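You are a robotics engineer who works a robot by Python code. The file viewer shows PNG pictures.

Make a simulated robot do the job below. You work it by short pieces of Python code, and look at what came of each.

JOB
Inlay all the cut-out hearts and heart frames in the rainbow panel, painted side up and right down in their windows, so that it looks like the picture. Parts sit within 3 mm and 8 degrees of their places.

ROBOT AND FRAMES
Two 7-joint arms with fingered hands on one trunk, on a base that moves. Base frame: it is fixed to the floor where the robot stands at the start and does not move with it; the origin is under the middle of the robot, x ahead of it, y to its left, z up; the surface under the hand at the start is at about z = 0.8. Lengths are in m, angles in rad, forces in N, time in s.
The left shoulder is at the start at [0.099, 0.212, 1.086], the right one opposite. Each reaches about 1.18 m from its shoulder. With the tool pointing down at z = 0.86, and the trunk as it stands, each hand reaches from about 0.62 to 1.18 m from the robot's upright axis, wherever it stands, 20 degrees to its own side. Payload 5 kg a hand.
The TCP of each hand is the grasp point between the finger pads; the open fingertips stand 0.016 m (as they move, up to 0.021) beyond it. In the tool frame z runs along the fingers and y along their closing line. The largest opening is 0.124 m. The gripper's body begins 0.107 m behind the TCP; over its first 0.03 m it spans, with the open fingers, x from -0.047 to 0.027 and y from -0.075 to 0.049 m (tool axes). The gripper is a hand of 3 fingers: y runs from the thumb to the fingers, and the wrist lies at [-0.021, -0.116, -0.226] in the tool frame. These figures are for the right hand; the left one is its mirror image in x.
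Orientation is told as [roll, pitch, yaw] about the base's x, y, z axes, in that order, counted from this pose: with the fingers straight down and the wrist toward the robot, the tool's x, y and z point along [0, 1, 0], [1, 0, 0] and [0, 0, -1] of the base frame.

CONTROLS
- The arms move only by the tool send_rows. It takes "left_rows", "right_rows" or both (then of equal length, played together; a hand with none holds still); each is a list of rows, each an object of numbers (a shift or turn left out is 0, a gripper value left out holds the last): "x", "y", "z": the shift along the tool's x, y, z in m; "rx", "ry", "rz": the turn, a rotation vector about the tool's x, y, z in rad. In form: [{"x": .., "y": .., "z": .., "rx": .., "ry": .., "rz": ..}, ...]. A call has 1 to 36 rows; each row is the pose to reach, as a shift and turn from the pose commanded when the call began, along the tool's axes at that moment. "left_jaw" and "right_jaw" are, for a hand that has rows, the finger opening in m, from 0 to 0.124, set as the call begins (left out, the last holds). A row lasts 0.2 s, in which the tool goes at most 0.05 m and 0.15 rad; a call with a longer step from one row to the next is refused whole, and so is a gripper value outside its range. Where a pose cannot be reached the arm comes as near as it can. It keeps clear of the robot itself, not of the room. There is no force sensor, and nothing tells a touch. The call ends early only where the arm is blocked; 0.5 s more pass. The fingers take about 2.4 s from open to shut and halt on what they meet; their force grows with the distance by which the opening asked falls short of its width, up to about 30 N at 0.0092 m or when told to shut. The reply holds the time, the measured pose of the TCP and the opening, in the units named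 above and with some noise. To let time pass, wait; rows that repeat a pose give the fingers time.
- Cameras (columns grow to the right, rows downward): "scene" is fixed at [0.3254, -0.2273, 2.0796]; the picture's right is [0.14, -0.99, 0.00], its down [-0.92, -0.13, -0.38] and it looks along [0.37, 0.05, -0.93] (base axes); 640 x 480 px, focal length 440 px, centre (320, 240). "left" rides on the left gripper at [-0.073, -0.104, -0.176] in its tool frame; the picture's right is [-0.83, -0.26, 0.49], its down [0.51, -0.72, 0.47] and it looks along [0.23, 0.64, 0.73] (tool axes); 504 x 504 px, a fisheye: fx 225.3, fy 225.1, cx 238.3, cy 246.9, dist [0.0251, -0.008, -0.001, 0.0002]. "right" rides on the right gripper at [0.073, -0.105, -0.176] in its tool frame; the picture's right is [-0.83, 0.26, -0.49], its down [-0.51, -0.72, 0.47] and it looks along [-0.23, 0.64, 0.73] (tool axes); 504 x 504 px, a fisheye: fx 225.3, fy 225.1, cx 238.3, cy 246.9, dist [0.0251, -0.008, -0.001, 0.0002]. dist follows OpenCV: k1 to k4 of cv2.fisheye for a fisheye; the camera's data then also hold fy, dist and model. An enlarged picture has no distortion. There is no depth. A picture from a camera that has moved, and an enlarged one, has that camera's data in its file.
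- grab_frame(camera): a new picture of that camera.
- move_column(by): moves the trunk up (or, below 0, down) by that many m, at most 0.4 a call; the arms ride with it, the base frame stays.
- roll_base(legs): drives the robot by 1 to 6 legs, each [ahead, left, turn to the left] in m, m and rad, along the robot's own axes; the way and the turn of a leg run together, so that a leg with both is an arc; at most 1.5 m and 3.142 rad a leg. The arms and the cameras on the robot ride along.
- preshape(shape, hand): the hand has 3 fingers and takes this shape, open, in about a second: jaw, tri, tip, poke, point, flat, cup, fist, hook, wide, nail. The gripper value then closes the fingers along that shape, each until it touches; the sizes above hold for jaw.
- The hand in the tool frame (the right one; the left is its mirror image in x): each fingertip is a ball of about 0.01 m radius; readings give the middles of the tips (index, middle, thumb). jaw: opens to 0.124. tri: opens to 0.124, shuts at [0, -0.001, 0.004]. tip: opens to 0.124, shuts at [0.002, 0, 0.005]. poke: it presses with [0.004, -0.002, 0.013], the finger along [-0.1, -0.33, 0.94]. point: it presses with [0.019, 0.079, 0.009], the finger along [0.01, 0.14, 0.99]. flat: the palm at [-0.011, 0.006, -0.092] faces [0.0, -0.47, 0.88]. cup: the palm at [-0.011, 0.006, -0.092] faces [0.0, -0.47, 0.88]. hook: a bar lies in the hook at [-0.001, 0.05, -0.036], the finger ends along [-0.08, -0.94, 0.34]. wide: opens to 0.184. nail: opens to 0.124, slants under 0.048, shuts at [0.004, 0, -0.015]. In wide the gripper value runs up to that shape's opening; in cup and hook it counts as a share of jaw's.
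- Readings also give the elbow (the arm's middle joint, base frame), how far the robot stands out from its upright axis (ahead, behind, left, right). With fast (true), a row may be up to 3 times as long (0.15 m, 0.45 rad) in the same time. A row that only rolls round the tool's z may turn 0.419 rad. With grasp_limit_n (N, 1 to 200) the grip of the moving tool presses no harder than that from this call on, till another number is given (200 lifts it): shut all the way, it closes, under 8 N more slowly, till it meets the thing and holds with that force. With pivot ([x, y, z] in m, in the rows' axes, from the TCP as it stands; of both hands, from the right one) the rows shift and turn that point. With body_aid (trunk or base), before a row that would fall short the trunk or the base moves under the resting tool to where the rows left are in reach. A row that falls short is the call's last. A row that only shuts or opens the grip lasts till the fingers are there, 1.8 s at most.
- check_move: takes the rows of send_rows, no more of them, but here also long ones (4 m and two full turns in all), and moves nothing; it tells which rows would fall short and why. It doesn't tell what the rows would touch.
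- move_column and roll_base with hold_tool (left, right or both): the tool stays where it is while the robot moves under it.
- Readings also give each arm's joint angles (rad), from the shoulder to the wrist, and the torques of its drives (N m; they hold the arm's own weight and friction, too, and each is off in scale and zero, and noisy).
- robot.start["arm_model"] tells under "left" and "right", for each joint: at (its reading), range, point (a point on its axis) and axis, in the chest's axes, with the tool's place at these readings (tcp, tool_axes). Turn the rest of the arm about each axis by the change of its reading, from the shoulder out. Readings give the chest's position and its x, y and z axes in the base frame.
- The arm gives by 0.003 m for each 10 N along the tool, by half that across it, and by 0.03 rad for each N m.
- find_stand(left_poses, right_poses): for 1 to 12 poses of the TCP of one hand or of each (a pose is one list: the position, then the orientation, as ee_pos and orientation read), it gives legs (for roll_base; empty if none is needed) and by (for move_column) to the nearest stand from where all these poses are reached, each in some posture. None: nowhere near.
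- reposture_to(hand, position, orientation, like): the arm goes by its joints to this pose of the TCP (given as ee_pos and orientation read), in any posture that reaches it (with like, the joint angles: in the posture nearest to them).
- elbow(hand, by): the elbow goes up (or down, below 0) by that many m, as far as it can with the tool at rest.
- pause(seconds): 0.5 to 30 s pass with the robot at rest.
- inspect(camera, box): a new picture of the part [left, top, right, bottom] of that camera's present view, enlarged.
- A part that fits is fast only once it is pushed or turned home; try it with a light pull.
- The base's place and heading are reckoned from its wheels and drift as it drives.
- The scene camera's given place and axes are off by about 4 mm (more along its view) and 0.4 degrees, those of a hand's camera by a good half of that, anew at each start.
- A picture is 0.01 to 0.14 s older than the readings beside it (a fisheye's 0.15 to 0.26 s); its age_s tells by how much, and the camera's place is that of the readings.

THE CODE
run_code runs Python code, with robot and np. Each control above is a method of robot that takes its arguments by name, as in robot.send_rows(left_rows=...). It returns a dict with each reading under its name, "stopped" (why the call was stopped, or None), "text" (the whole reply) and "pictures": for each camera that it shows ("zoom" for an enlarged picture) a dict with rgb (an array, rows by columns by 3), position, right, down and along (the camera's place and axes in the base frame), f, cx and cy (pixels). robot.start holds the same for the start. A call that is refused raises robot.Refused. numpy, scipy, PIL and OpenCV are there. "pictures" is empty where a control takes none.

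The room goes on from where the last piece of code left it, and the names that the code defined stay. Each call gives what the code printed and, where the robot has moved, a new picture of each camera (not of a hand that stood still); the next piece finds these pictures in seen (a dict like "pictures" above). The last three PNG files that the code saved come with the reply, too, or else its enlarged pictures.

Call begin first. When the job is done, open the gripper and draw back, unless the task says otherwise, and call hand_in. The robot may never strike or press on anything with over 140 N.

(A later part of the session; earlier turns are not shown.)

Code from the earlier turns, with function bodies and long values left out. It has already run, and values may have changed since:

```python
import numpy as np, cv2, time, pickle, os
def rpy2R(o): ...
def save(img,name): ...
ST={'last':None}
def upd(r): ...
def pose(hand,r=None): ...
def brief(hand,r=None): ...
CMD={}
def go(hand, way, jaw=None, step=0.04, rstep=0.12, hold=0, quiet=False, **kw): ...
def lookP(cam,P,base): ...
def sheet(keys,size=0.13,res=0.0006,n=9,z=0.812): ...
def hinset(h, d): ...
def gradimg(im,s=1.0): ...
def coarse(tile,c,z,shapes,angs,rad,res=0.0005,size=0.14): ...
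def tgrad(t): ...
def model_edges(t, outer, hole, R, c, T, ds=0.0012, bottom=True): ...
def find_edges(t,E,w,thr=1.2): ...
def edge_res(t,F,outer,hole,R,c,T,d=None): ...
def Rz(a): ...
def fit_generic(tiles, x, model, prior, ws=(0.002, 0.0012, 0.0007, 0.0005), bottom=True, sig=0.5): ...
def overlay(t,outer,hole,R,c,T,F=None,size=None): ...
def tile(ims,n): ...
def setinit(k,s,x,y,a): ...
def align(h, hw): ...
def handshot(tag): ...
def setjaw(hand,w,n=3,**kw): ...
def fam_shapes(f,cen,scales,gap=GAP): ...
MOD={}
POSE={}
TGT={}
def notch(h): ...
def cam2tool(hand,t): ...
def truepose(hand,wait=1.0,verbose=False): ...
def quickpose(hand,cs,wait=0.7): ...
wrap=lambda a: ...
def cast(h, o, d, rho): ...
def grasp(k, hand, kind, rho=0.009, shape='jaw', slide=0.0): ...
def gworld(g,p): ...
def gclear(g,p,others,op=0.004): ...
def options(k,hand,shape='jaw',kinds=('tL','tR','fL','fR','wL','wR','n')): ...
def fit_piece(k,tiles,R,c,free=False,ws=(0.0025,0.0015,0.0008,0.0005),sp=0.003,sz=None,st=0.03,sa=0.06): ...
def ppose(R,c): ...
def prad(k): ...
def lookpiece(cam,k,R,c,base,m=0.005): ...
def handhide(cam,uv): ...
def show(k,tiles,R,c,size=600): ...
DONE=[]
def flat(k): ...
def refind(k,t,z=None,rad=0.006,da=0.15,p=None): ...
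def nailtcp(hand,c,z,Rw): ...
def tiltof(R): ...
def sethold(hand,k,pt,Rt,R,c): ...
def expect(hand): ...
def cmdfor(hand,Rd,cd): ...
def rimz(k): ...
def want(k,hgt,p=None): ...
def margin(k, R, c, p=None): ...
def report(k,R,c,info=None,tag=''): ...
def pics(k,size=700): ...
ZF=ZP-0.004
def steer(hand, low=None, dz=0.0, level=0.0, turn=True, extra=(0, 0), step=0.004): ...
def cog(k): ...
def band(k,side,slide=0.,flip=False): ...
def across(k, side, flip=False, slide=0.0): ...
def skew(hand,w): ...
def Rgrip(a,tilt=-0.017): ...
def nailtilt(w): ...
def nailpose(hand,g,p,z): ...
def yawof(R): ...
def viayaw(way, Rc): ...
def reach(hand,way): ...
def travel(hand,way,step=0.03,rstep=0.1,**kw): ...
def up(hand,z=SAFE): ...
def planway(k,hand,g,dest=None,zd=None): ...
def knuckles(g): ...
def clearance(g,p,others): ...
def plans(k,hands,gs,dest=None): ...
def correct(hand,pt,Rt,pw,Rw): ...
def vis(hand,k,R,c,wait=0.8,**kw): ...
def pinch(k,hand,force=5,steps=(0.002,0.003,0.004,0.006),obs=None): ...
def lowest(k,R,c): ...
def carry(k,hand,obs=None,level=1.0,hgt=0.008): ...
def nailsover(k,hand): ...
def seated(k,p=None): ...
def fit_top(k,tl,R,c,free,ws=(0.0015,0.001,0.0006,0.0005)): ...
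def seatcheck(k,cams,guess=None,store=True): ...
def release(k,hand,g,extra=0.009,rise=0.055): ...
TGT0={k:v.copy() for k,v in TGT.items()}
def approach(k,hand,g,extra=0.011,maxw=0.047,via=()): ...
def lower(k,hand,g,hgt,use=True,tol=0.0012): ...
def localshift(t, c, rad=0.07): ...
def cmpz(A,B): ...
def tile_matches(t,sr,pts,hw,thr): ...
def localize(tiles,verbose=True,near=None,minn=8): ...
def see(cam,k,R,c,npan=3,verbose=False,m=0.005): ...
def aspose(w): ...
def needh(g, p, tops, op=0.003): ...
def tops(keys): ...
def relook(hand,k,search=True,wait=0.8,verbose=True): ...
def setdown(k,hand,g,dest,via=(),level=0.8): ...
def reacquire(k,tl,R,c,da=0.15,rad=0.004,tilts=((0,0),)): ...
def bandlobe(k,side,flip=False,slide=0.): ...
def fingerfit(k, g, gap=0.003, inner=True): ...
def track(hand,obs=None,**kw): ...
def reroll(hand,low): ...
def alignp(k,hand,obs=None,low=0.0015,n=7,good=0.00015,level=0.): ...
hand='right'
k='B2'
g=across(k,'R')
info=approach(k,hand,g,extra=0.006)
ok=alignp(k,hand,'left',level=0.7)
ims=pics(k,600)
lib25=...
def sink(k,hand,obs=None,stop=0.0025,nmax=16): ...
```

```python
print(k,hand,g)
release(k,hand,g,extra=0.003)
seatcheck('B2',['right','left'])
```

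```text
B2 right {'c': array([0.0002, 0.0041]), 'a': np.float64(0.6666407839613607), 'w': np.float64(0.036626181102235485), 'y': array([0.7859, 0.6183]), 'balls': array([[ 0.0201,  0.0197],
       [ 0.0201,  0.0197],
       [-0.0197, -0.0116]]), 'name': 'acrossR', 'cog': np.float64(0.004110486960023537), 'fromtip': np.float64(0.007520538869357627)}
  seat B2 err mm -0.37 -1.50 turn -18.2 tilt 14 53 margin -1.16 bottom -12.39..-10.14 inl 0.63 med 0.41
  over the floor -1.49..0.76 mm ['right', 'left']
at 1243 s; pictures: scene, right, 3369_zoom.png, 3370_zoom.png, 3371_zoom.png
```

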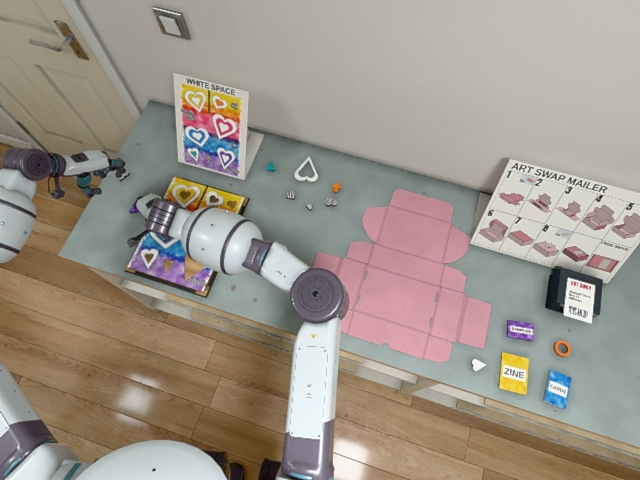

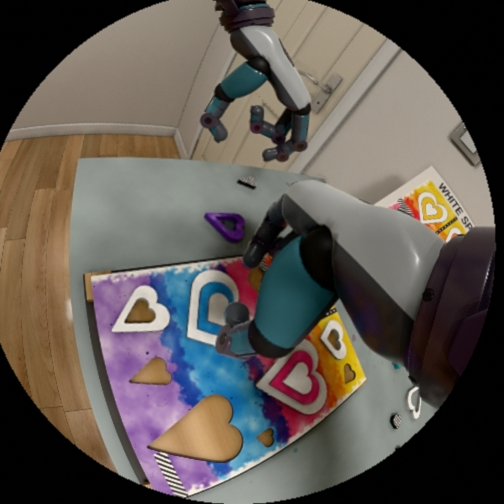

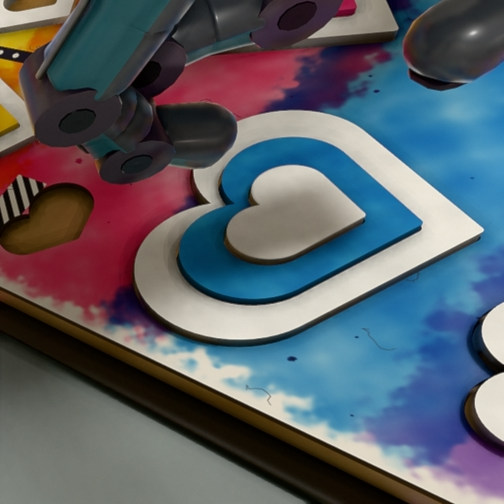

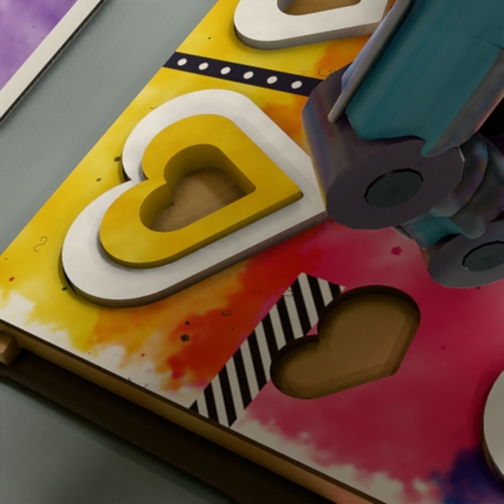

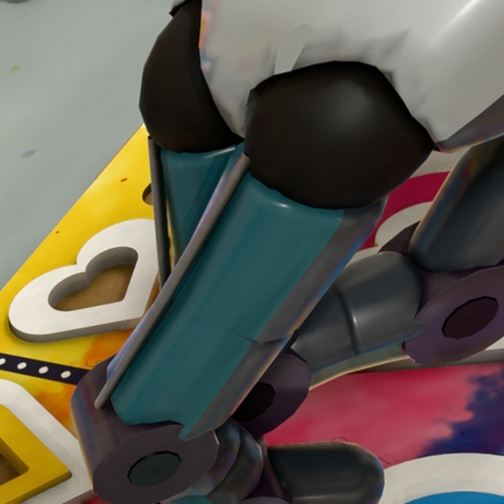

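```python
import glob,os,re
fs=sorted(glob.glob('lib*.py'),key=lambda s:int(re.findall(r'\d+',s)[0]))
print(fs,[os.path.getsize(f) for f in fs])
import ast
defs={}
for f in fs:
    src=open(f).read()
    try:
        t=ast.parse(src)
    except Exception as e:
        print(f,e);continue
    for n in t.body:
        if isinstance(n,ast.FunctionDef): defs[n.name]=(f,ast.get_source_segment(src,n))
print({k_:(v[0],len(v[1])) for k_,v in defs.items()})
```

```text
['lib0.py', 'lib1.py', 'lib2.py', 'lib3.py', 'lib4.py', 'lib5.py', 'lib6.py', 'lib7.py', 'lib8.py', 'lib9.py', 'lib10.py', 'lib11.py', 'lib12.py', 'lib13.py', 'lib14.py', 'lib15.py', 'lib16.py', 'lib17.py', 'lib18.py', 'lib19.py', 'lib20.py', 'lib21.py', 'lib22.py', 'lib23.py', 'lib24.py', 'lib25.py'] [1884, 1210, 756, 1154, 544, 368, 2478, 2396, 1835, 1414, 4735, 4618, 375, 2023, 628, 10110, 1516, 544, 3696, 885, 887, 1092, 1222, 1269, 1397, 1291]
{'rpy2R': ('lib0.py', 59), 'R2rpy': ('lib0.py', 60), 'save': ('lib0.py', 90), 'camR': ('lib0.py', 119), 'project': ('lib0.py', 501), 'rays': ('lib0.py', 533), 'onplane': ('lib0.py', 109), 'triang': ('lib0.py', 184), 'upd': ('lib1.py', 82), 'pose': ('lib1.py', 120), 'mkrows': ('lib1.py', 642), 'check': ('lib1.py', 129), 'brief': ('lib1.py', 214), 'go': ('lib2.py', 747), 'zoom': ('lib8.py', 112), 'grab': ('lib3.py', 67), 'grid': ('lib3.py', 338), 'sample': ('lib3.py', 367), 'ortho': ('lib3.py', 227), 'boxfor': ('lib4.py', 241), 'look': ('lib8.py', 182), 'setpose': ('lib5.py', 145), 'fix': ('lib5.py', 220), 'rot2': ('lib6.py', 76), 'sd_cone': ('lib6.py', 283), 'sdh': ('lib6.py', 170), 'outline': ('lib6.py', 995), 'hmove': ('lib6.py', 110), 'hcentroid': ('lib6.py', 195), 'hpose': ('lib6.py', 114), 'hlocal': ('lib6.py', 72), 'w2g': ('lib6.py', 134), 'g2w': ('lib6.py', 123),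 'draw': ('lib6.py', 144), 'hp': ('lib7.py', 123), 'localize': ('lib18.py', 1750), 'shoot': ('lib8.py', 658), 'undist': ('lib8.py', 70), 'lookP': ('lib8.py', 807), 'hinset': ('lib9.py', 239), 'gradimg': ('lib9.py', 183), 'coarse': ('lib9.py', 988), 'tgrad': ('lib10.py', 160), 'model_edges': ('lib10.py', 1383), 'find_edges': ('lib10.py', 1110), 'edge_res': ('lib10.py', 274), 'Rz': ('lib10.py', 54), 'fit_generic': ('lib10.py', 1086), 'overlay': ('lib10.py', 500), 'tile': ('lib10.py', 152), 'cast': ('lib11.py', 219), 'grasp': ('lib11.py', 1293), 'gworld': ('lib11.py', 65), 'gclear': ('lib11.py', 278), 'options': ('lib11.py', 541), 'fit_piece': ('lib11.py', 462), 'ppose': ('lib11.py', 70), 'prad': ('lib11.py', 84), 'lookpiece': ('lib11.py', 191), 'see': ('lib18.py', 1045), 'handhide': ('lib11.py', 285), 'show': ('lib11.py', 122), 'flat': ('lib12.py', 68), 'refind': ('lib12.py', 304), 'sethold': ('lib13.py', 114), 'expect': ('lib13.py', 112), 'cmdfor': ('lib13.py', 106), 'rimz': ('lib13.py', 90), 'want': ('lib13.py', 113), 'margin': ('lib13.py', 387), 'report': ('lib13.py', 369), 'track': ('lib23.py', 1267), 'pics': ('lib13.py', 75), 'steer': ('lib14.py', 626), 'cog': ('lib15.py', 144), 'band': ('lib15.py', 417), 'across': ('lib15.py', 714), 'skew': ('lib15.py', 69), 'Rgrip': ('lib15.py', 87), 'nailtilt': ('lib15.py', 41), 'nailpose': ('lib15.py', 127), 'yawof': ('lib15.py', 46), 'viayaw': ('lib15.py', 320), 'reach': ('lib15.py', 238), 'travel': ('lib15.py', 754), 'up': ('lib15.py', 98), 'planway': ('lib15.py', 236), 'knuckles': ('lib15.py', 141), 'clearance': ('lib15.py', 243), 'plans': ('lib15.py', 561), 'correct': ('lib15.py', 92), 'vis': ('lib15.py', 134), 'relook': ('lib20.py', 885), 'approach': ('lib16.py', 340), 'lower': ('lib16.py', 1173), 'pinch': ('lib15.py', 852),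 'lowest': ('lib15.py', 138), 'carry': ('lib15.py', 470), 'alignp': ('lib24.py', 558), 'nailsover': ('lib15.py', 77), 'sink': ('lib25.py', 1289), 'seated': ('lib15.py', 99), 'fit_top': ('lib15.py', 400), 'seatcheck': ('lib15.py', 719), 'release': ('lib15.py', 261), 'localshift': ('lib17.py', 542), 'tile_matches': ('lib18.py', 897), 'needh': ('lib19.py', 792), 'tops': ('lib19.py', 90), 'setdown': ('lib21.py', 1090), 'reacquire': ('lib22.py', 611), 'reroll': ('lib24.py', 807)}
at 1243 s; pictures: none, as the robot has not moved
```

```python
travel('right',[up('right',0.92),(np.array([0.84,0.0,0.92]),rpy2R([0,0,0.6]))])
upd(robot.pause(seconds=1.0))
print(seatcheck('B2',['right','left','scene']))
ims=pics('B2',600)
seatcheck('B1',['right','left','scene'],guess=seated('B1',POSE['B1']),store=False)
seatcheck('B0',['right','left','scene'],guess=seated('B0',POSE['B0']),store=False)
save(np.hstack(ims),'a.png'); print(DONE)
```

```text
seat B2 err mm -0.64 -1.25 turn 4.0 tilt -5 -3 margin -0.91 bottom -10.97..-10.76 inl 0.99 med 0.21
  over the floor -0.07..0.14 mm ['right', 'left', 'scene']
True
  seat B1 err mm -0.39 -0.88 turn -1.4 tilt 4 1 margin -0.51 bottom -8.08..-7.84 inl 0.80 med 0.35
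  over the floor -0.18..0.06 mm ['right', 'left', 'scene']
  seat B0 err mm -0.08 -0.46 turn -4.9 tilt 1 -0 margin -0.08 bottom -3.95..-3.90 inl 0.83 med 0.11
  over the floor 0.05..0.10 mm ['right', 'left', 'scene']
['B0', 'Y0', 'P0', 'T0', 'O0', 'B1', 'P1', 'Y1', 'P2', 'B2']
at 1247 s; pictures: scene, right, a.png
```

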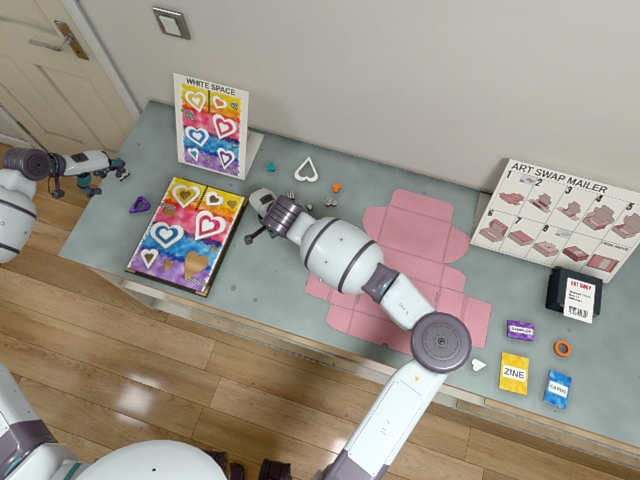

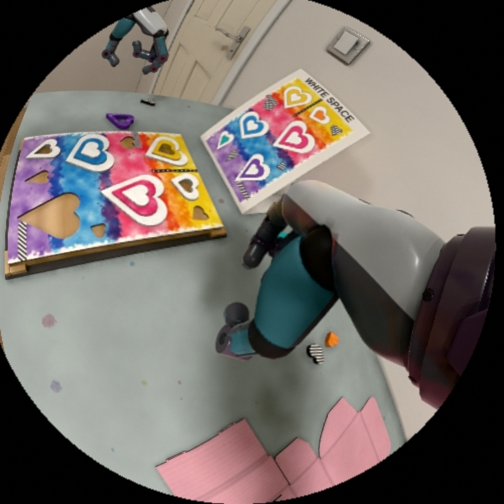

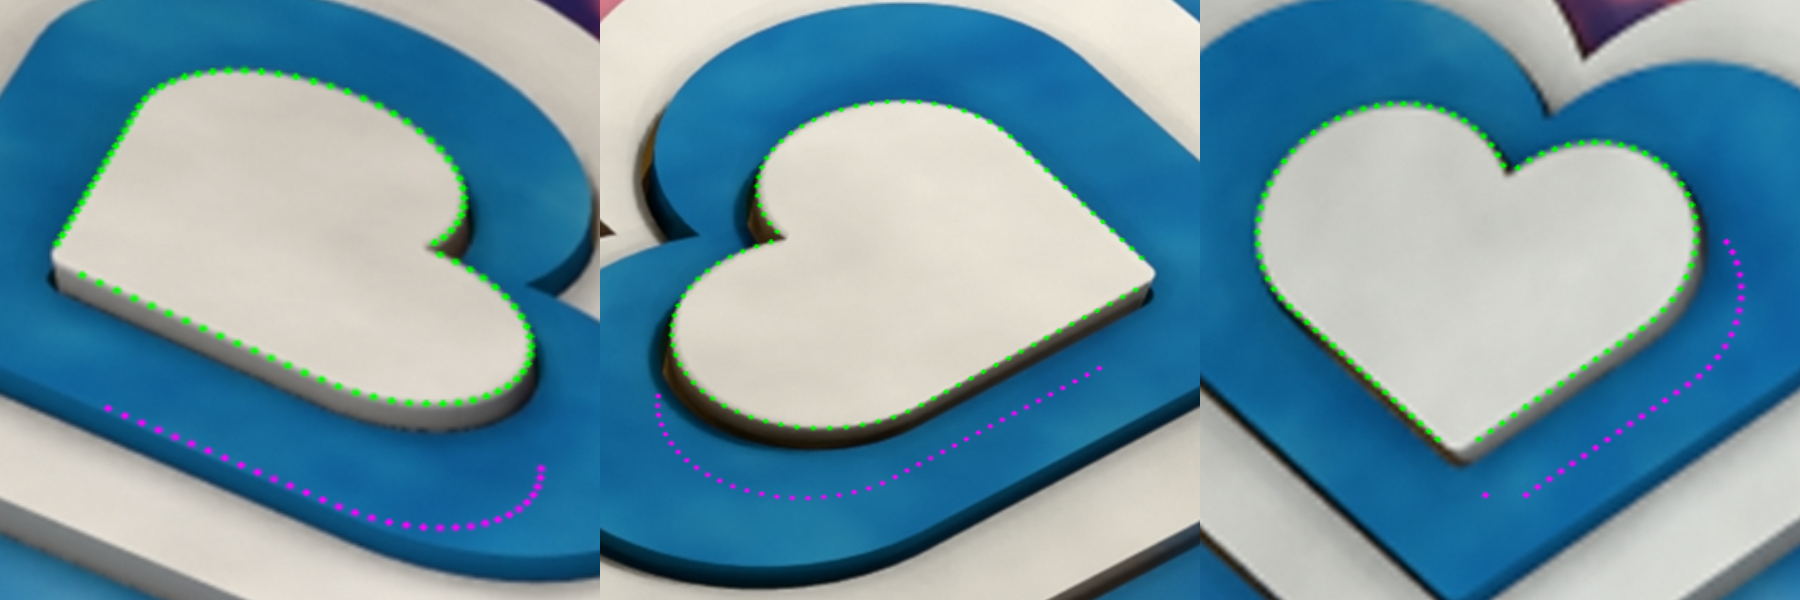

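```python
print((POSE['B2']-TGT0['B2'])*1000)
k='O1';hand='right'
gs=[across(k,s,f) for s in 'LRW' for f in (False,True)]
plans(k,[hand],gs)
for g in gs: print(g['name'],needh(g,TGT[k],tops([j for j in DONE if j!='O0'])))
print(MOD[k]['T'],MOD['O0']['T'])
```

```text
[-0.296  -1.3198 -5.7369]
O1 right acrossL w 30 cog -4 tip 6 yaw -2.72 -> -1.27 pick 8 S2 place 18 Y0 right hand would fall short: row 4, 5, 6, 7, 8, 9, 10 (row 4: the arm is stretched; short by 0.006 m and 0.07 rad; the last pose i
O1 right acrossLf w 30 cog -4 tip 6 yaw 0.42 -> 1.87 pick 8 S2 place 19 Y0 right hand would fall short: row 5, 6, 7 (row 5: joint 7 at its end (1 is at the shoulder); short by 0.192 m and 0.698 rad; the la
O1 right acrossR w 27 cog 4 tip 8 yaw -1.27 -> 0.18 pick 37 V0 place 1 P0 OK
O1 right acrossRf w 27 cog 4 tip 8 yaw 1.87 -> -2.97 pick 37 V0 place 2 P0 right hand would fall short: row 2, 3, 4, 5, 7, 8, 9 (row 2: joint 7 at its end (1 is at the shoulder); short by 0.234 m and 1.012
O1 right acrossW w 34 cog 2 tip 23 yaw 2.84 -> -2.00 pick -5 S2 place 4 Y0 right hand would fall short: row 2, 3, 4, 5, 6, 7, 9, 10 (row 2: joint 7 at its end (1 is at the shoulder); short by 0.108 m and 0
O1 right acrossWf w 34 cog 2 tip 23 yaw -0.31 -> 1.14 pick -6 S2 place 5 Y0 right hand would fall short: row 6, 7 (row 6: joint 7 at its end (1 is at the shoulder); short by 0.095 m and 0.349 rad; another p
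acrossL (0.0, None)
acrossLf (0.0, None)
acrossR (0.0, None)
acrossRf (0.0, None)
acrossW (0.0, None)
acrossWf (0.0, None)
0.0109 0.0079
at 1247 s; pictures: scene
```

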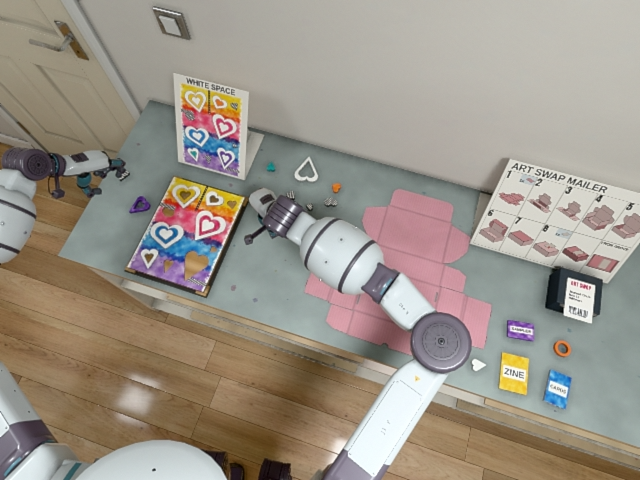

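```python
g=across(k,'R')
info=approach(k,hand,g,extra=0.006)
lower(k,hand,g,0.0065,tol=0.0009)
save(np.hstack(pics(k,700)),'a.png')
```

```text
height fix -0.14
  seen O1 [ 1.0415 -0.1817 -2.1057] moved [ 0.3137 -1.2499 -2.0676] inl 0.54 med 0.10 loc None
  at 17.9 nails off [ 0.0048 -0.4055  0.0765] part moved [-0.1009  0.8928  1.4968] inl 0.62 grip 0.0336
  at 6.5 nails off [-0.8797 -0.2431  0.9176] part moved [0.3005 1.513  1.5088] inl 0.71 grip 0.0336
  at 6.5 nails off [ 0.5092  0.1044 -0.7625] part moved [ 0.1062 -0.1508  3.0741] inl 0.62 grip 0.0336
  at 6.5 nails off [ 0.8143 -0.3424  0.4945] part moved [ 1.2492  0.9971 -0.5018] inl 0.60 grip 0.0336
at 1260 s; pictures: scene, right, a.png
```

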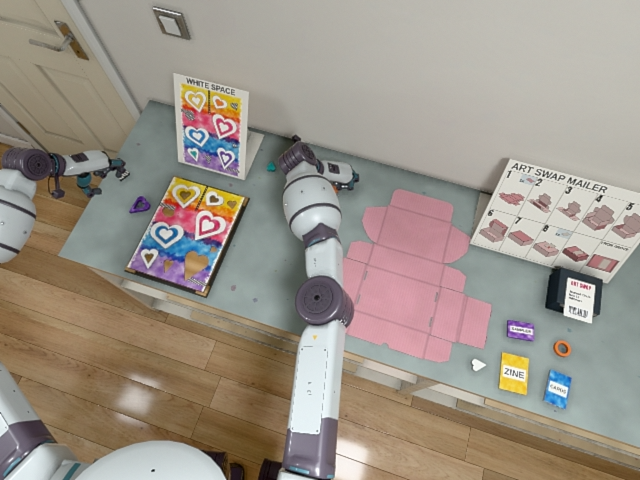

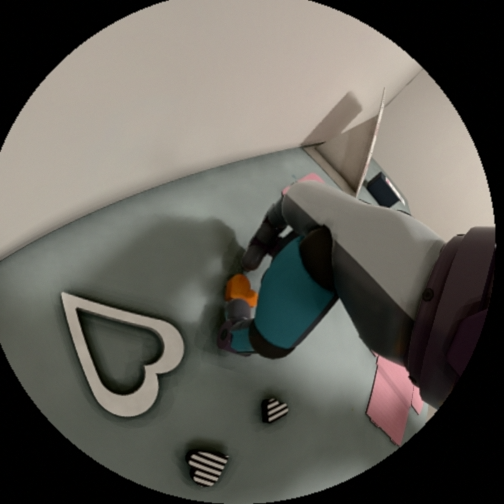

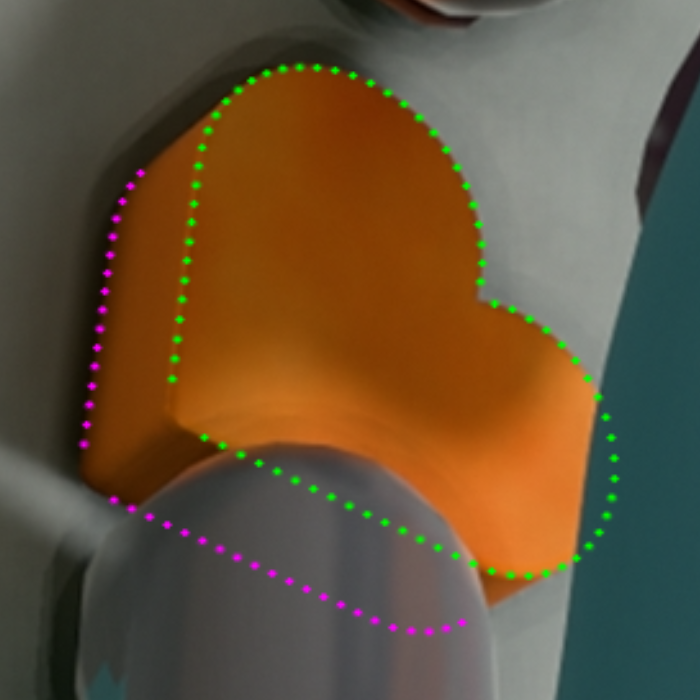

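```python
ims=pinch(k,hand,force=4,steps=(0.003,0.004,0.006))
save(np.hstack(ims),'a.png')
```

```text
height fix 0.31
  seen O1 [ 1.042  -0.181  -2.0636] moved [ 0.5801  0.7776 42.1138] inl 0.56 med 0.25 loc None
  grip 0.0182 [[0.0054, 0.0182, -0.014], [-0.0135, -0.0039, -0.0657], [0.0032, -0.0219, -0.0171]]
  lift: nails 9.0 bottom -0.2..1.1 tilt(tool x,y) [0.005 0.08 ] in hand [-0.3 -3.8 -8.2] inl 0.57 grip 0.0181
  lift: nails 13.5 bottom 4.3..5.4 tilt(tool x,y) [0.004 0.071] in hand [-0.4 -3.7 -7.9] inl 0.57 grip 0.0181
  lift: nails 19.3 bottom 10.2..10.8 tilt(tool x,y) [0.004 0.015] in hand [-0.3 -4.5 -7.7] inl 0.61 grip 0.0182
at 1267 s; pictures: scene, right, a.png
```

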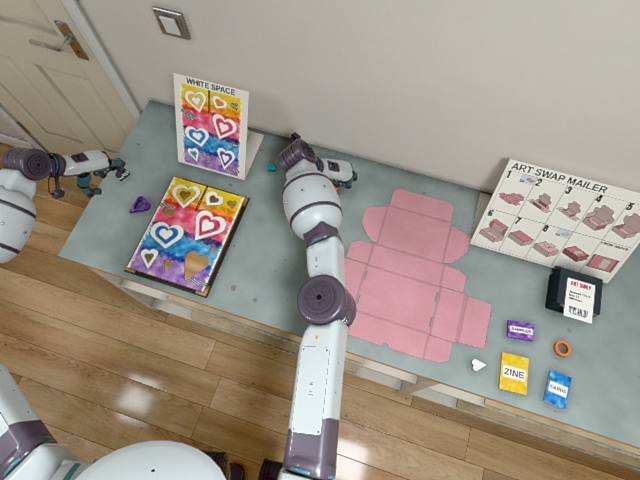

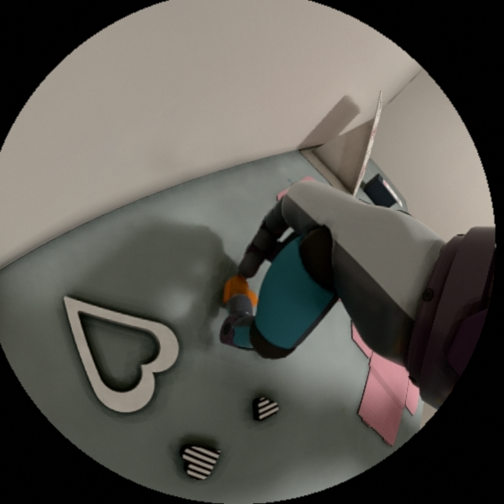

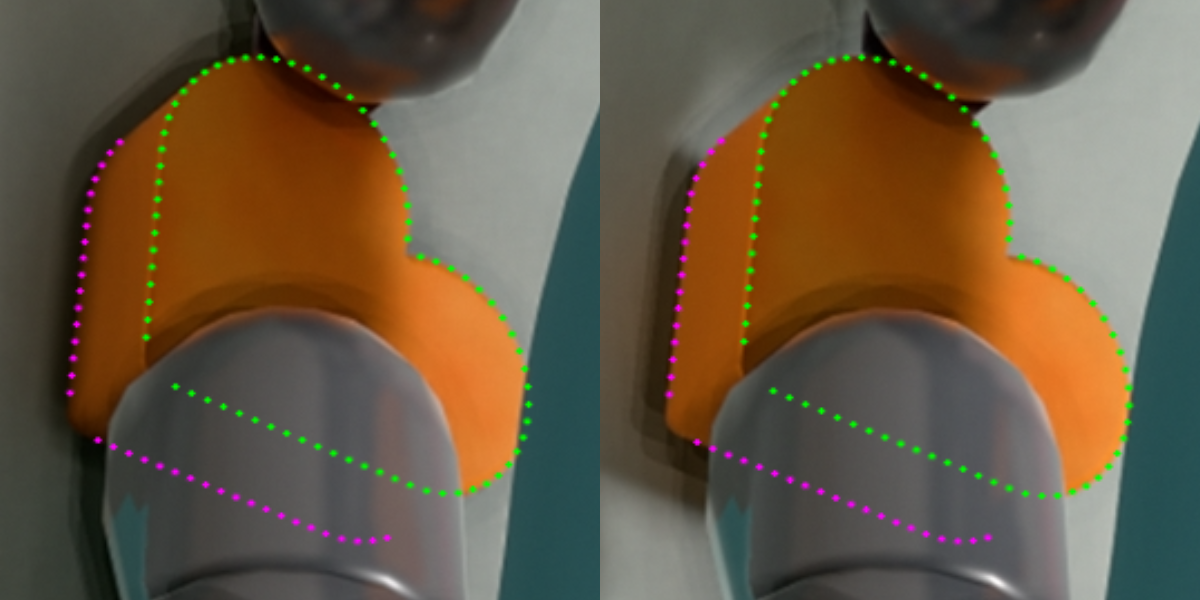

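```python
print(TGT[k],pose('left')[0])
carry(k,hand,obs='left',level=0.5)
save(np.hstack(pics(k,700)),'a.png')
```

```text
[ 0.9324  0.2021 -0.6581] [0.8985 0.4993 0.9093]
  over O1 err mm -0.70 0.20 turn -0.3 tilt 4 21 margin -0.19 bottom 7.92..8.63 inl 0.50 med 0.30
at 1274 s; pictures: scene, right, a.png
```

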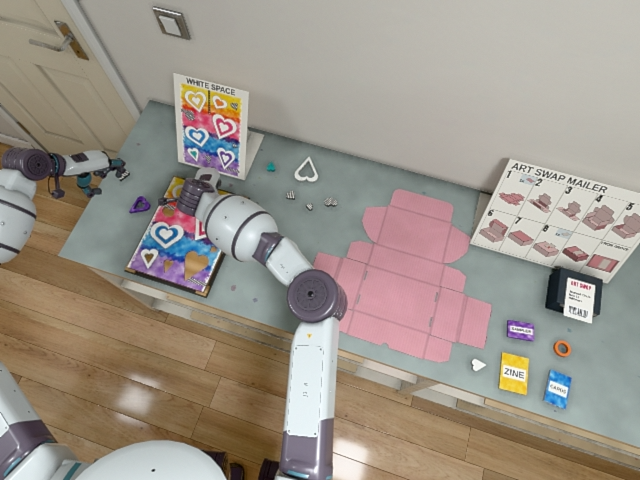

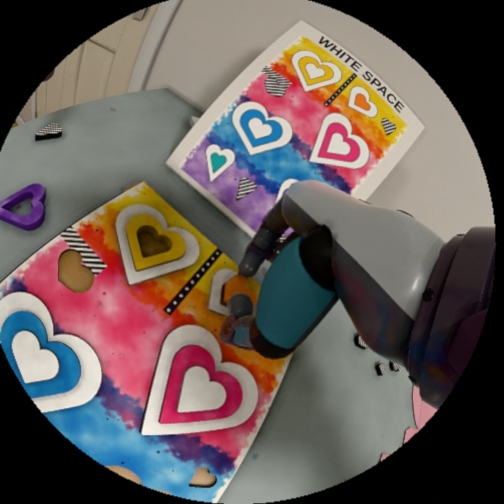

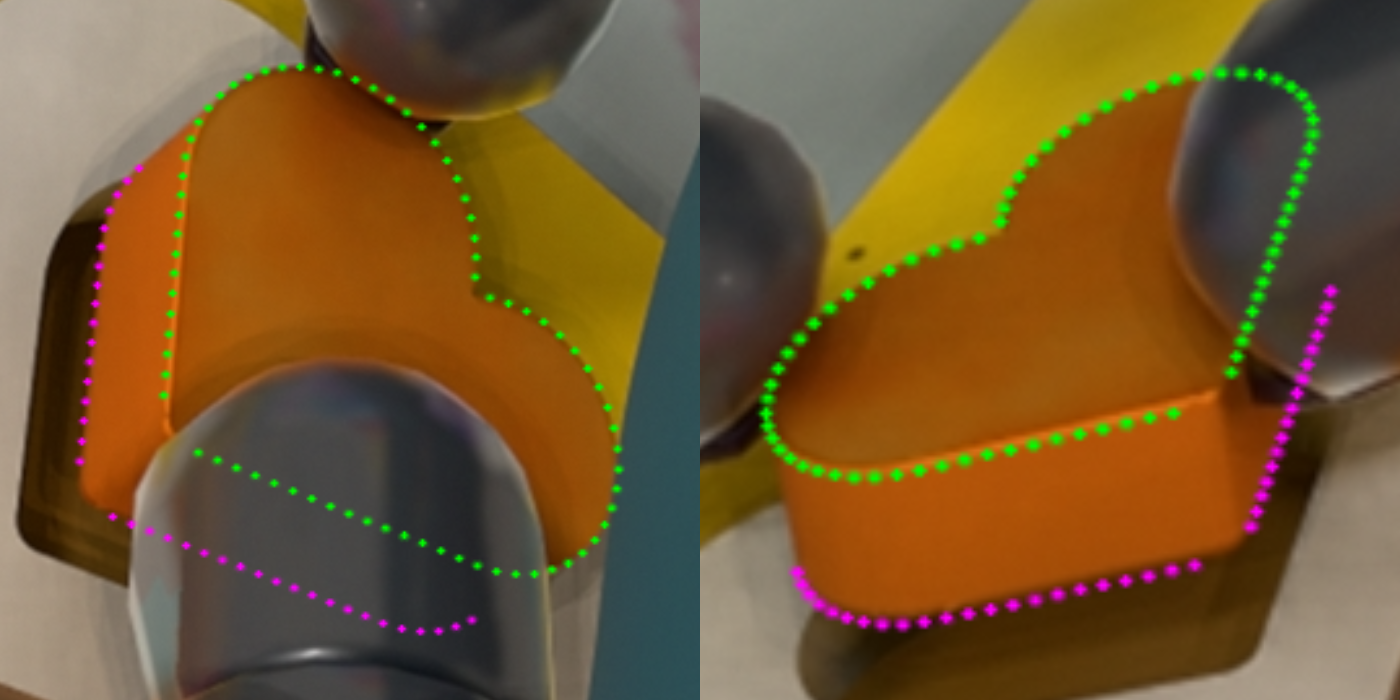

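```python
ok=alignp(k,hand,'left'); print(ok)
save(np.hstack(pics(k,700)),'a.png')
```

```text
align O1 err mm 0.43 0.30 turn -0.2 tilt 7 20 margin -0.05 bottom 1.19..1.90 inl 0.51 med 0.28
  shift grid by [-0.26 -0.45]
  align O1 err mm -0.17 0.29 turn 3.5 tilt 4 18 margin 0.13 bottom 2.53..3.12 inl 0.50 med 0.34
  shift grid by [-0.3   0.14]
  align O1 err mm -0.50 0.41 turn -3.9 tilt 20 -6 margin -0.08 bottom 1.80..2.38 inl 0.56 med 0.29
  shift grid by [-0.44  0.47]
  align O1 err mm -0.62 -0.68 turn -2.9 tilt 23 -6 margin -0.47 bottom 1.73..2.39 inl 0.57 med 0.25
  shift grid by [-0.37 -0.33]
  align O1 err mm 1.30 0.81 turn 1.2 tilt 20 -8 margin -1.06 bottom 0.22..0.78 inl 0.54 med 0.29
  shift grid by [ 0.29 -0.35]
  align O1 err mm -0.42 0.41 turn 0.5 tilt 18 -10 margin -0.05 bottom 1.88..2.42 inl 0.57 med 0.25
  shift grid by [-0.45  0.39]
  align O1 err mm -1.01 -0.48 turn 3.5 tilt 20 -4 margin -0.63 bottom 1.75..2.30 inl 0.58 med 0.23
False
at 1296 s; pictures: scene, right, a.png
```

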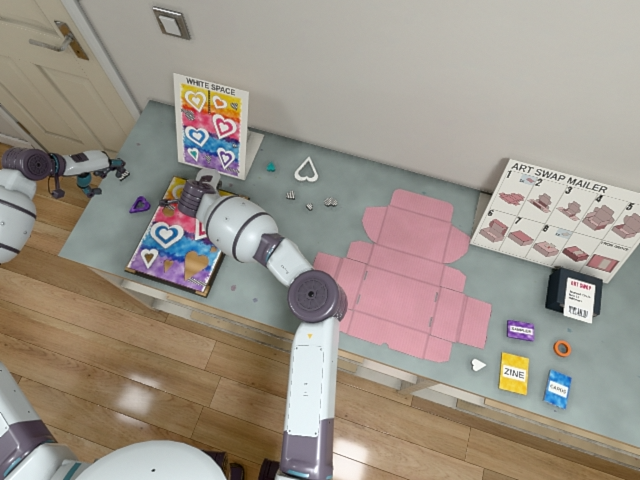

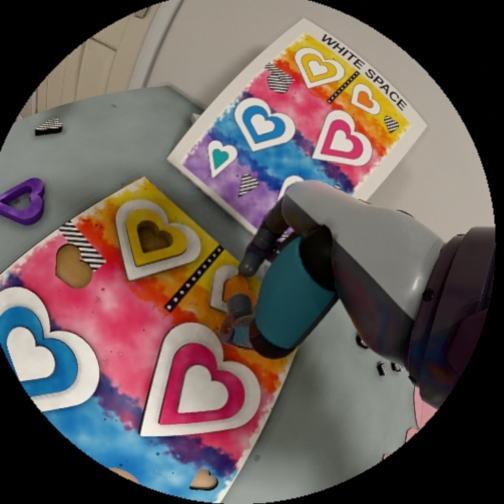

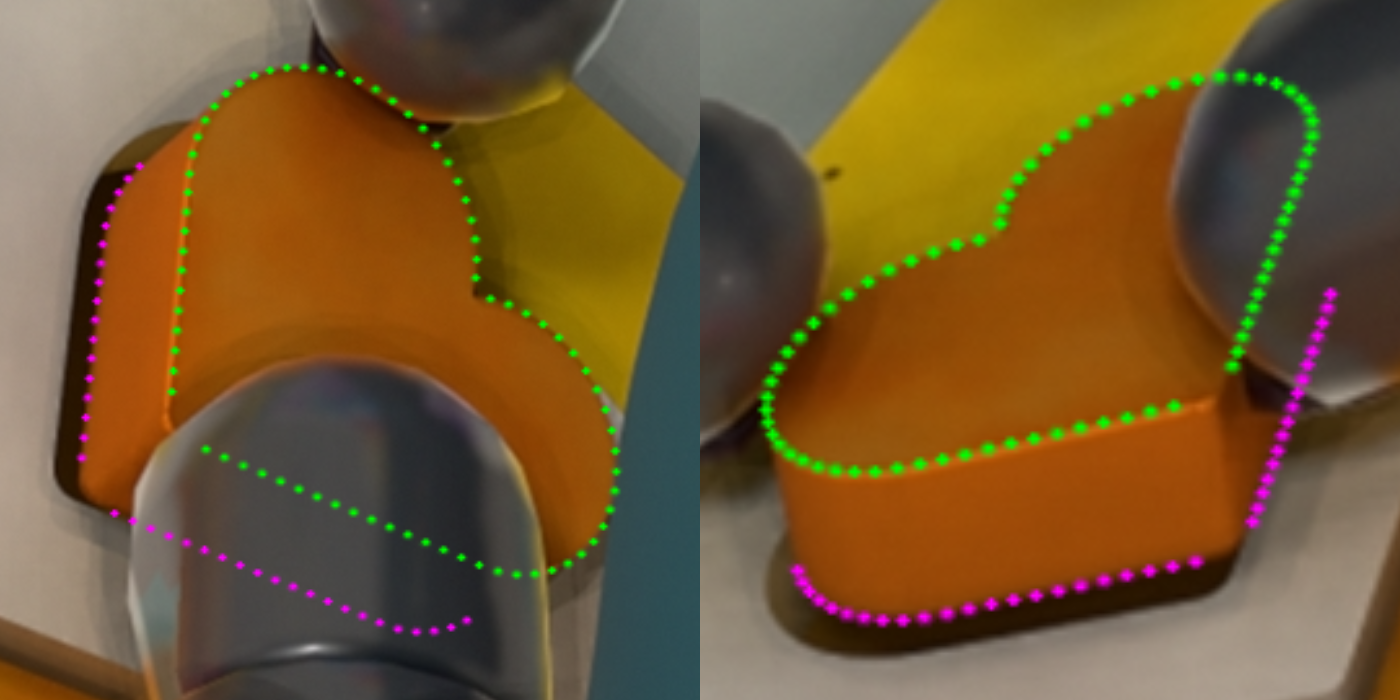

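```python
ent=sink(k,hand,'left',stop=0.003); print(ent)
save(np.hstack(pics(k,700)),'a.png')
```

```text
steer nails 9.8 push -0.1 O1 err mm 0.01 -0.31 turn 3.7 tilt 19 -5 margin 0.15 bottom 1.72..2.25 inl 0.56 med 0.23
  down  nails 7.8 push -0.0 O1 err mm 0.99 -0.03 turn 19.7 tilt -2 -9 margin -0.71 bottom -0.20..0.11 inl 0.50 med 0.28
  down  nails 7.0 push 0.1 O1 err mm 0.92 -0.14 turn 20.4 tilt -8 -5 margin -0.65 bottom -0.94..-0.64 inl 0.52 med 0.33
  down  nails 5.7 push 0.9 O1 err mm 0.86 -0.10 turn 12.9 tilt -9 3 margin -0.51 bottom -2.25..-1.98 inl 0.45 med 0.32
  down  nails 3.0 push 0.1 O1 err mm 0.81 -0.07 turn 11.8 tilt -10 3 margin -0.45 bottom -5.01..-4.71 inl 0.41 med 0.17
True
at 1302 s; pictures: scene, right, a.png
```

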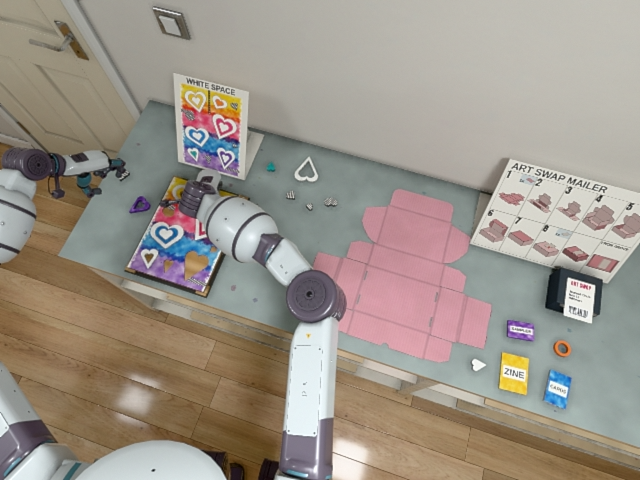

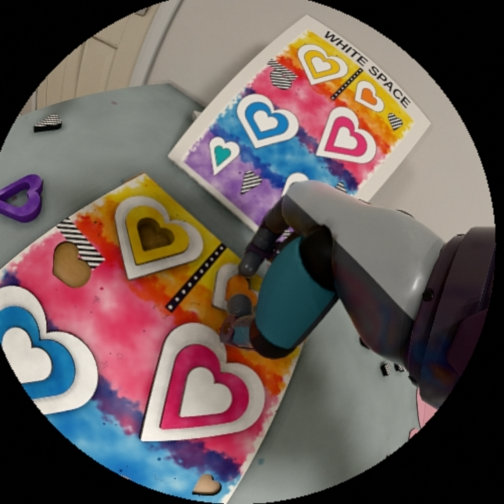

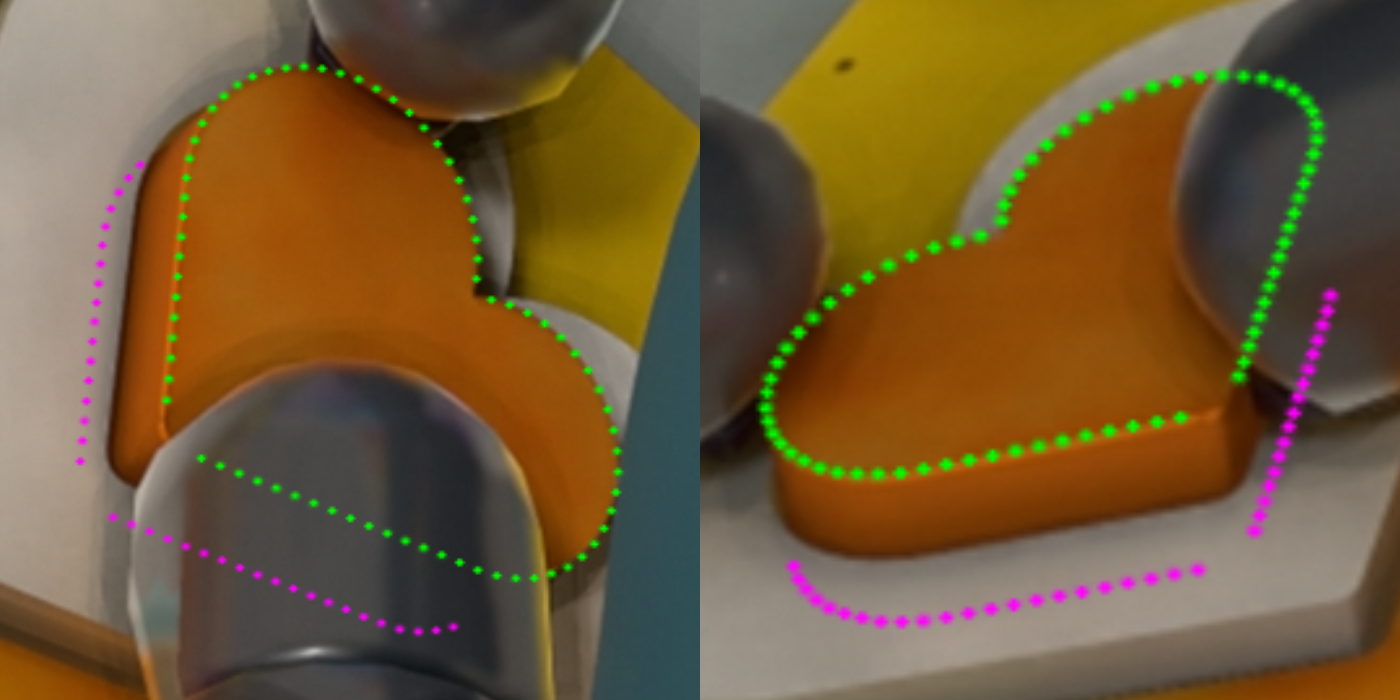

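```python
release(k,hand,g,extra=0.003)
travel('right',[up('right',0.92),(np.array([0.90,0.0,0.92]),rpy2R([0,0,0.5]))]); upd(robot.pause(seconds=1.0))
print(seatcheck(k,['right','left','scene'])); ims=pics(k,600)
seatcheck('O0',['right','left','scene'],guess=seated('O0',POSE['O0']),store=False)
save(np.hstack(ims),'a.png')
for j in ['S1','S3']:
    gs=[across(j,s,f) for s in 'LRW' for f in (False,True)]
    plans(j,['right'],gs)
    print([(g_['name'],needh(g_,TGT[j],tops(DONE))) for g_ in gs])
```

```text
seat O1 err mm 0.92 -0.13 turn -10.5 tilt -3 1 margin -0.52 bottom -7.99..-7.90 inl 0.95 med 0.16
  over the floor -0.09..-0.00 mm ['right', 'left', 'scene']
True
  seat O0 err mm 0.55 0.19 turn -5.5 tilt -3 1 margin -0.14 bottom -3.93..-3.77 inl 0.88 med 0.10
  over the floor 0.06..0.23 mm ['right', 'left', 'scene']
S1 right acrossL w 27 cog -3 tip 12 yaw 0.06 -> -0.59 pick 15 V0 place 10 P0 OK
S1 right acrossLf w 27 cog -3 tip 12 yaw -3.08 -> 2.55 pick 14 V0 place 12 P0 right hand would fall short: row 4, 5, 6, 7, 8, 9, 12, 13, 14 (row 4: the arm is stretched; short by 0.015 m and 0.419 rad; no cle
S1 right acrossR w 29 cog 1 tip 14 yaw 1.86 -> 1.20 pick 40 S3 place -4 O0 right hand would fall short: row 2, 3, 4, 5, 6 (row 2: joint 7 at its end (1 is at the shoulder); short by 0.091 m and 1.047 rad; 
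S1 right acrossRf w 29 cog 1 tip 14 yaw -1.29 -> -1.94 pick 41 S3 place -4 O0 right hand would fall short: row 6, 7 (row 6: the arm is stretched; short by 0.122 m and 0.401 rad; no clear posture reaches the l
S1 right acrossW w 31 cog 4 tip 28 yaw -0.69 -> -1.34 pick 18 V0 place -4 O0 OK
S1 right acrossWf w 31 cog 4 tip 28 yaw 2.45 -> 1.80 pick 17 V0 place -5 O0 right hand would fall short: row 2, 3, 4, 5, 6, 7 (row 2: joint 7 at its end (1 is at the shoulder); short by 0.042 m and 0.681 ra
[('acrossL', (0.0, None)), ('acrossLf', (0.0, None)), ('acrossR', (np.float64(0.0039000000000000146), 'O0')), ('acrossRf', (np.float64(0.0039000000000000146), 'O0')), ('acrossW', (np.float64(0.0039000000000000146), 'O0')), ('acrossWf', (np.float64(0.0039000000000000146), 'O0'))]
S3 right acrossL w 21 cog -0 tip 10 yaw -2.55 -> -1.63 pick 30 S1 place 24 P0 right hand would fall short: row 5, 6, 7, 8 (row 5: joint 6 at its end (1 is at the shoulder); short by 0.023 m and 0.524 rad; ano
S3 right acrossLf w 21 cog -0 tip 10 yaw 0.59 -> 1.51 pick 30 S1 place 25 P0 right hand would fall short: row 5, 6 (row 5: joint 7 at its end (1 is at the shoulder); short by 0.267 m and 0.733 rad; another p
S3 right acrossR w 20 cog 2 tip 9 yaw -0.75 -> 0.16 pick 16 S2 place 1 P0 OK
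S3 right acrossRf w 20 cog 2 tip 9 yaw 2.39 -> -2.98 pick 15 S2 place -1 P0 right hand would fall short: row 2, 3, 4, 5, 6, 7, 9, 10 (row 2: joint 7 at its end (1 is at the shoulder); short by 0.048 m and 0
S3 right acrossW w 23 cog 3 tip 20 yaw 3.13 -> -2.24 pick 41 S2 place 1 P0 right hand would fall short: row 2, 3, 4, 5, 6, 7 (row 2: joint 7 at its end (1 is at the shoulder); short by 0.053 m and 1.012 ra
S3 right acrossWf w 23 cog 3 tip 20 yaw -0.01 -> 0.91 pick 41 S2 place 3 P0 OK
[('acrossL', (0.0, None)), ('acrossLf', (0.0, None)), ('acrossR', (0.0, None)), ('acrossRf', (0.0, None)), ('acrossW', (0.0, None)), ('acrossWf', (0.0, None))]
at 1311 s; pictures: scene, right, a.png
```

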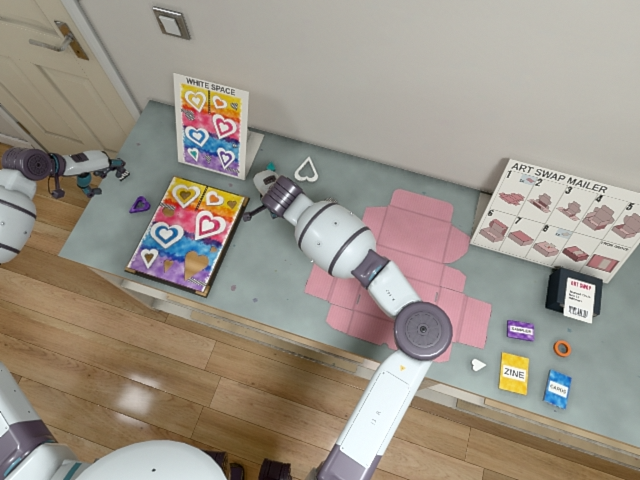

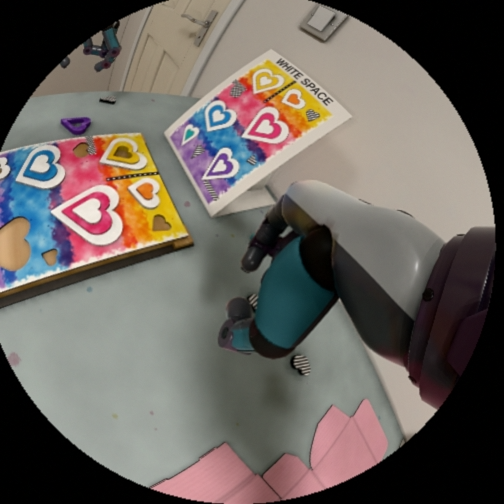

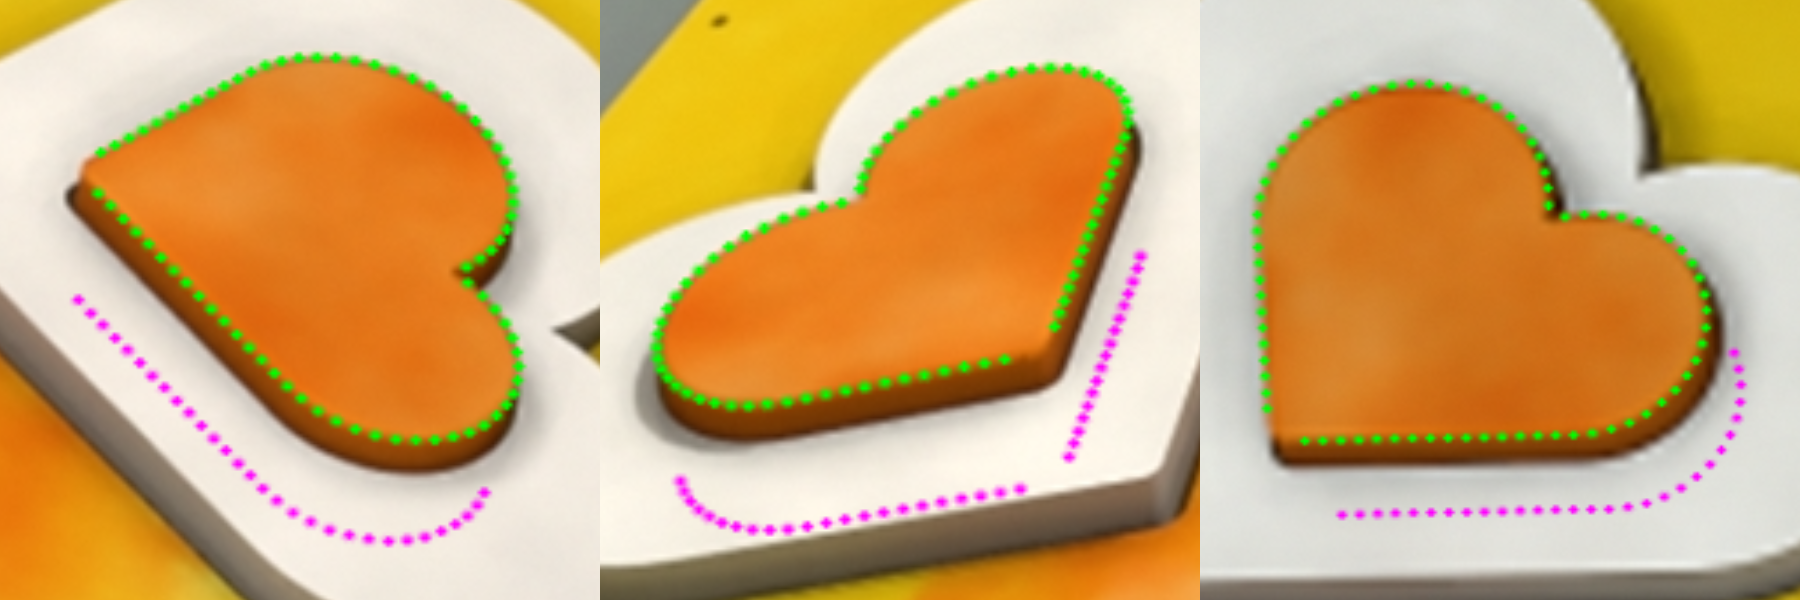

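```python
k='S1';hand='right';g=across(k,'L')
info=approach(k,hand,g,extra=0.006)
print(MOD[k]['T'])
save(np.hstack(pics(k,900)),'a.png')
```

```text
height fix 1.21
  seen S1 [ 0.9887 -0.0364  0.9413] moved [-3.5651  1.7852  9.0859] inl 0.33 med 0.50 loc None
0.0097
at 1314 s; pictures: scene, right, a.png
```

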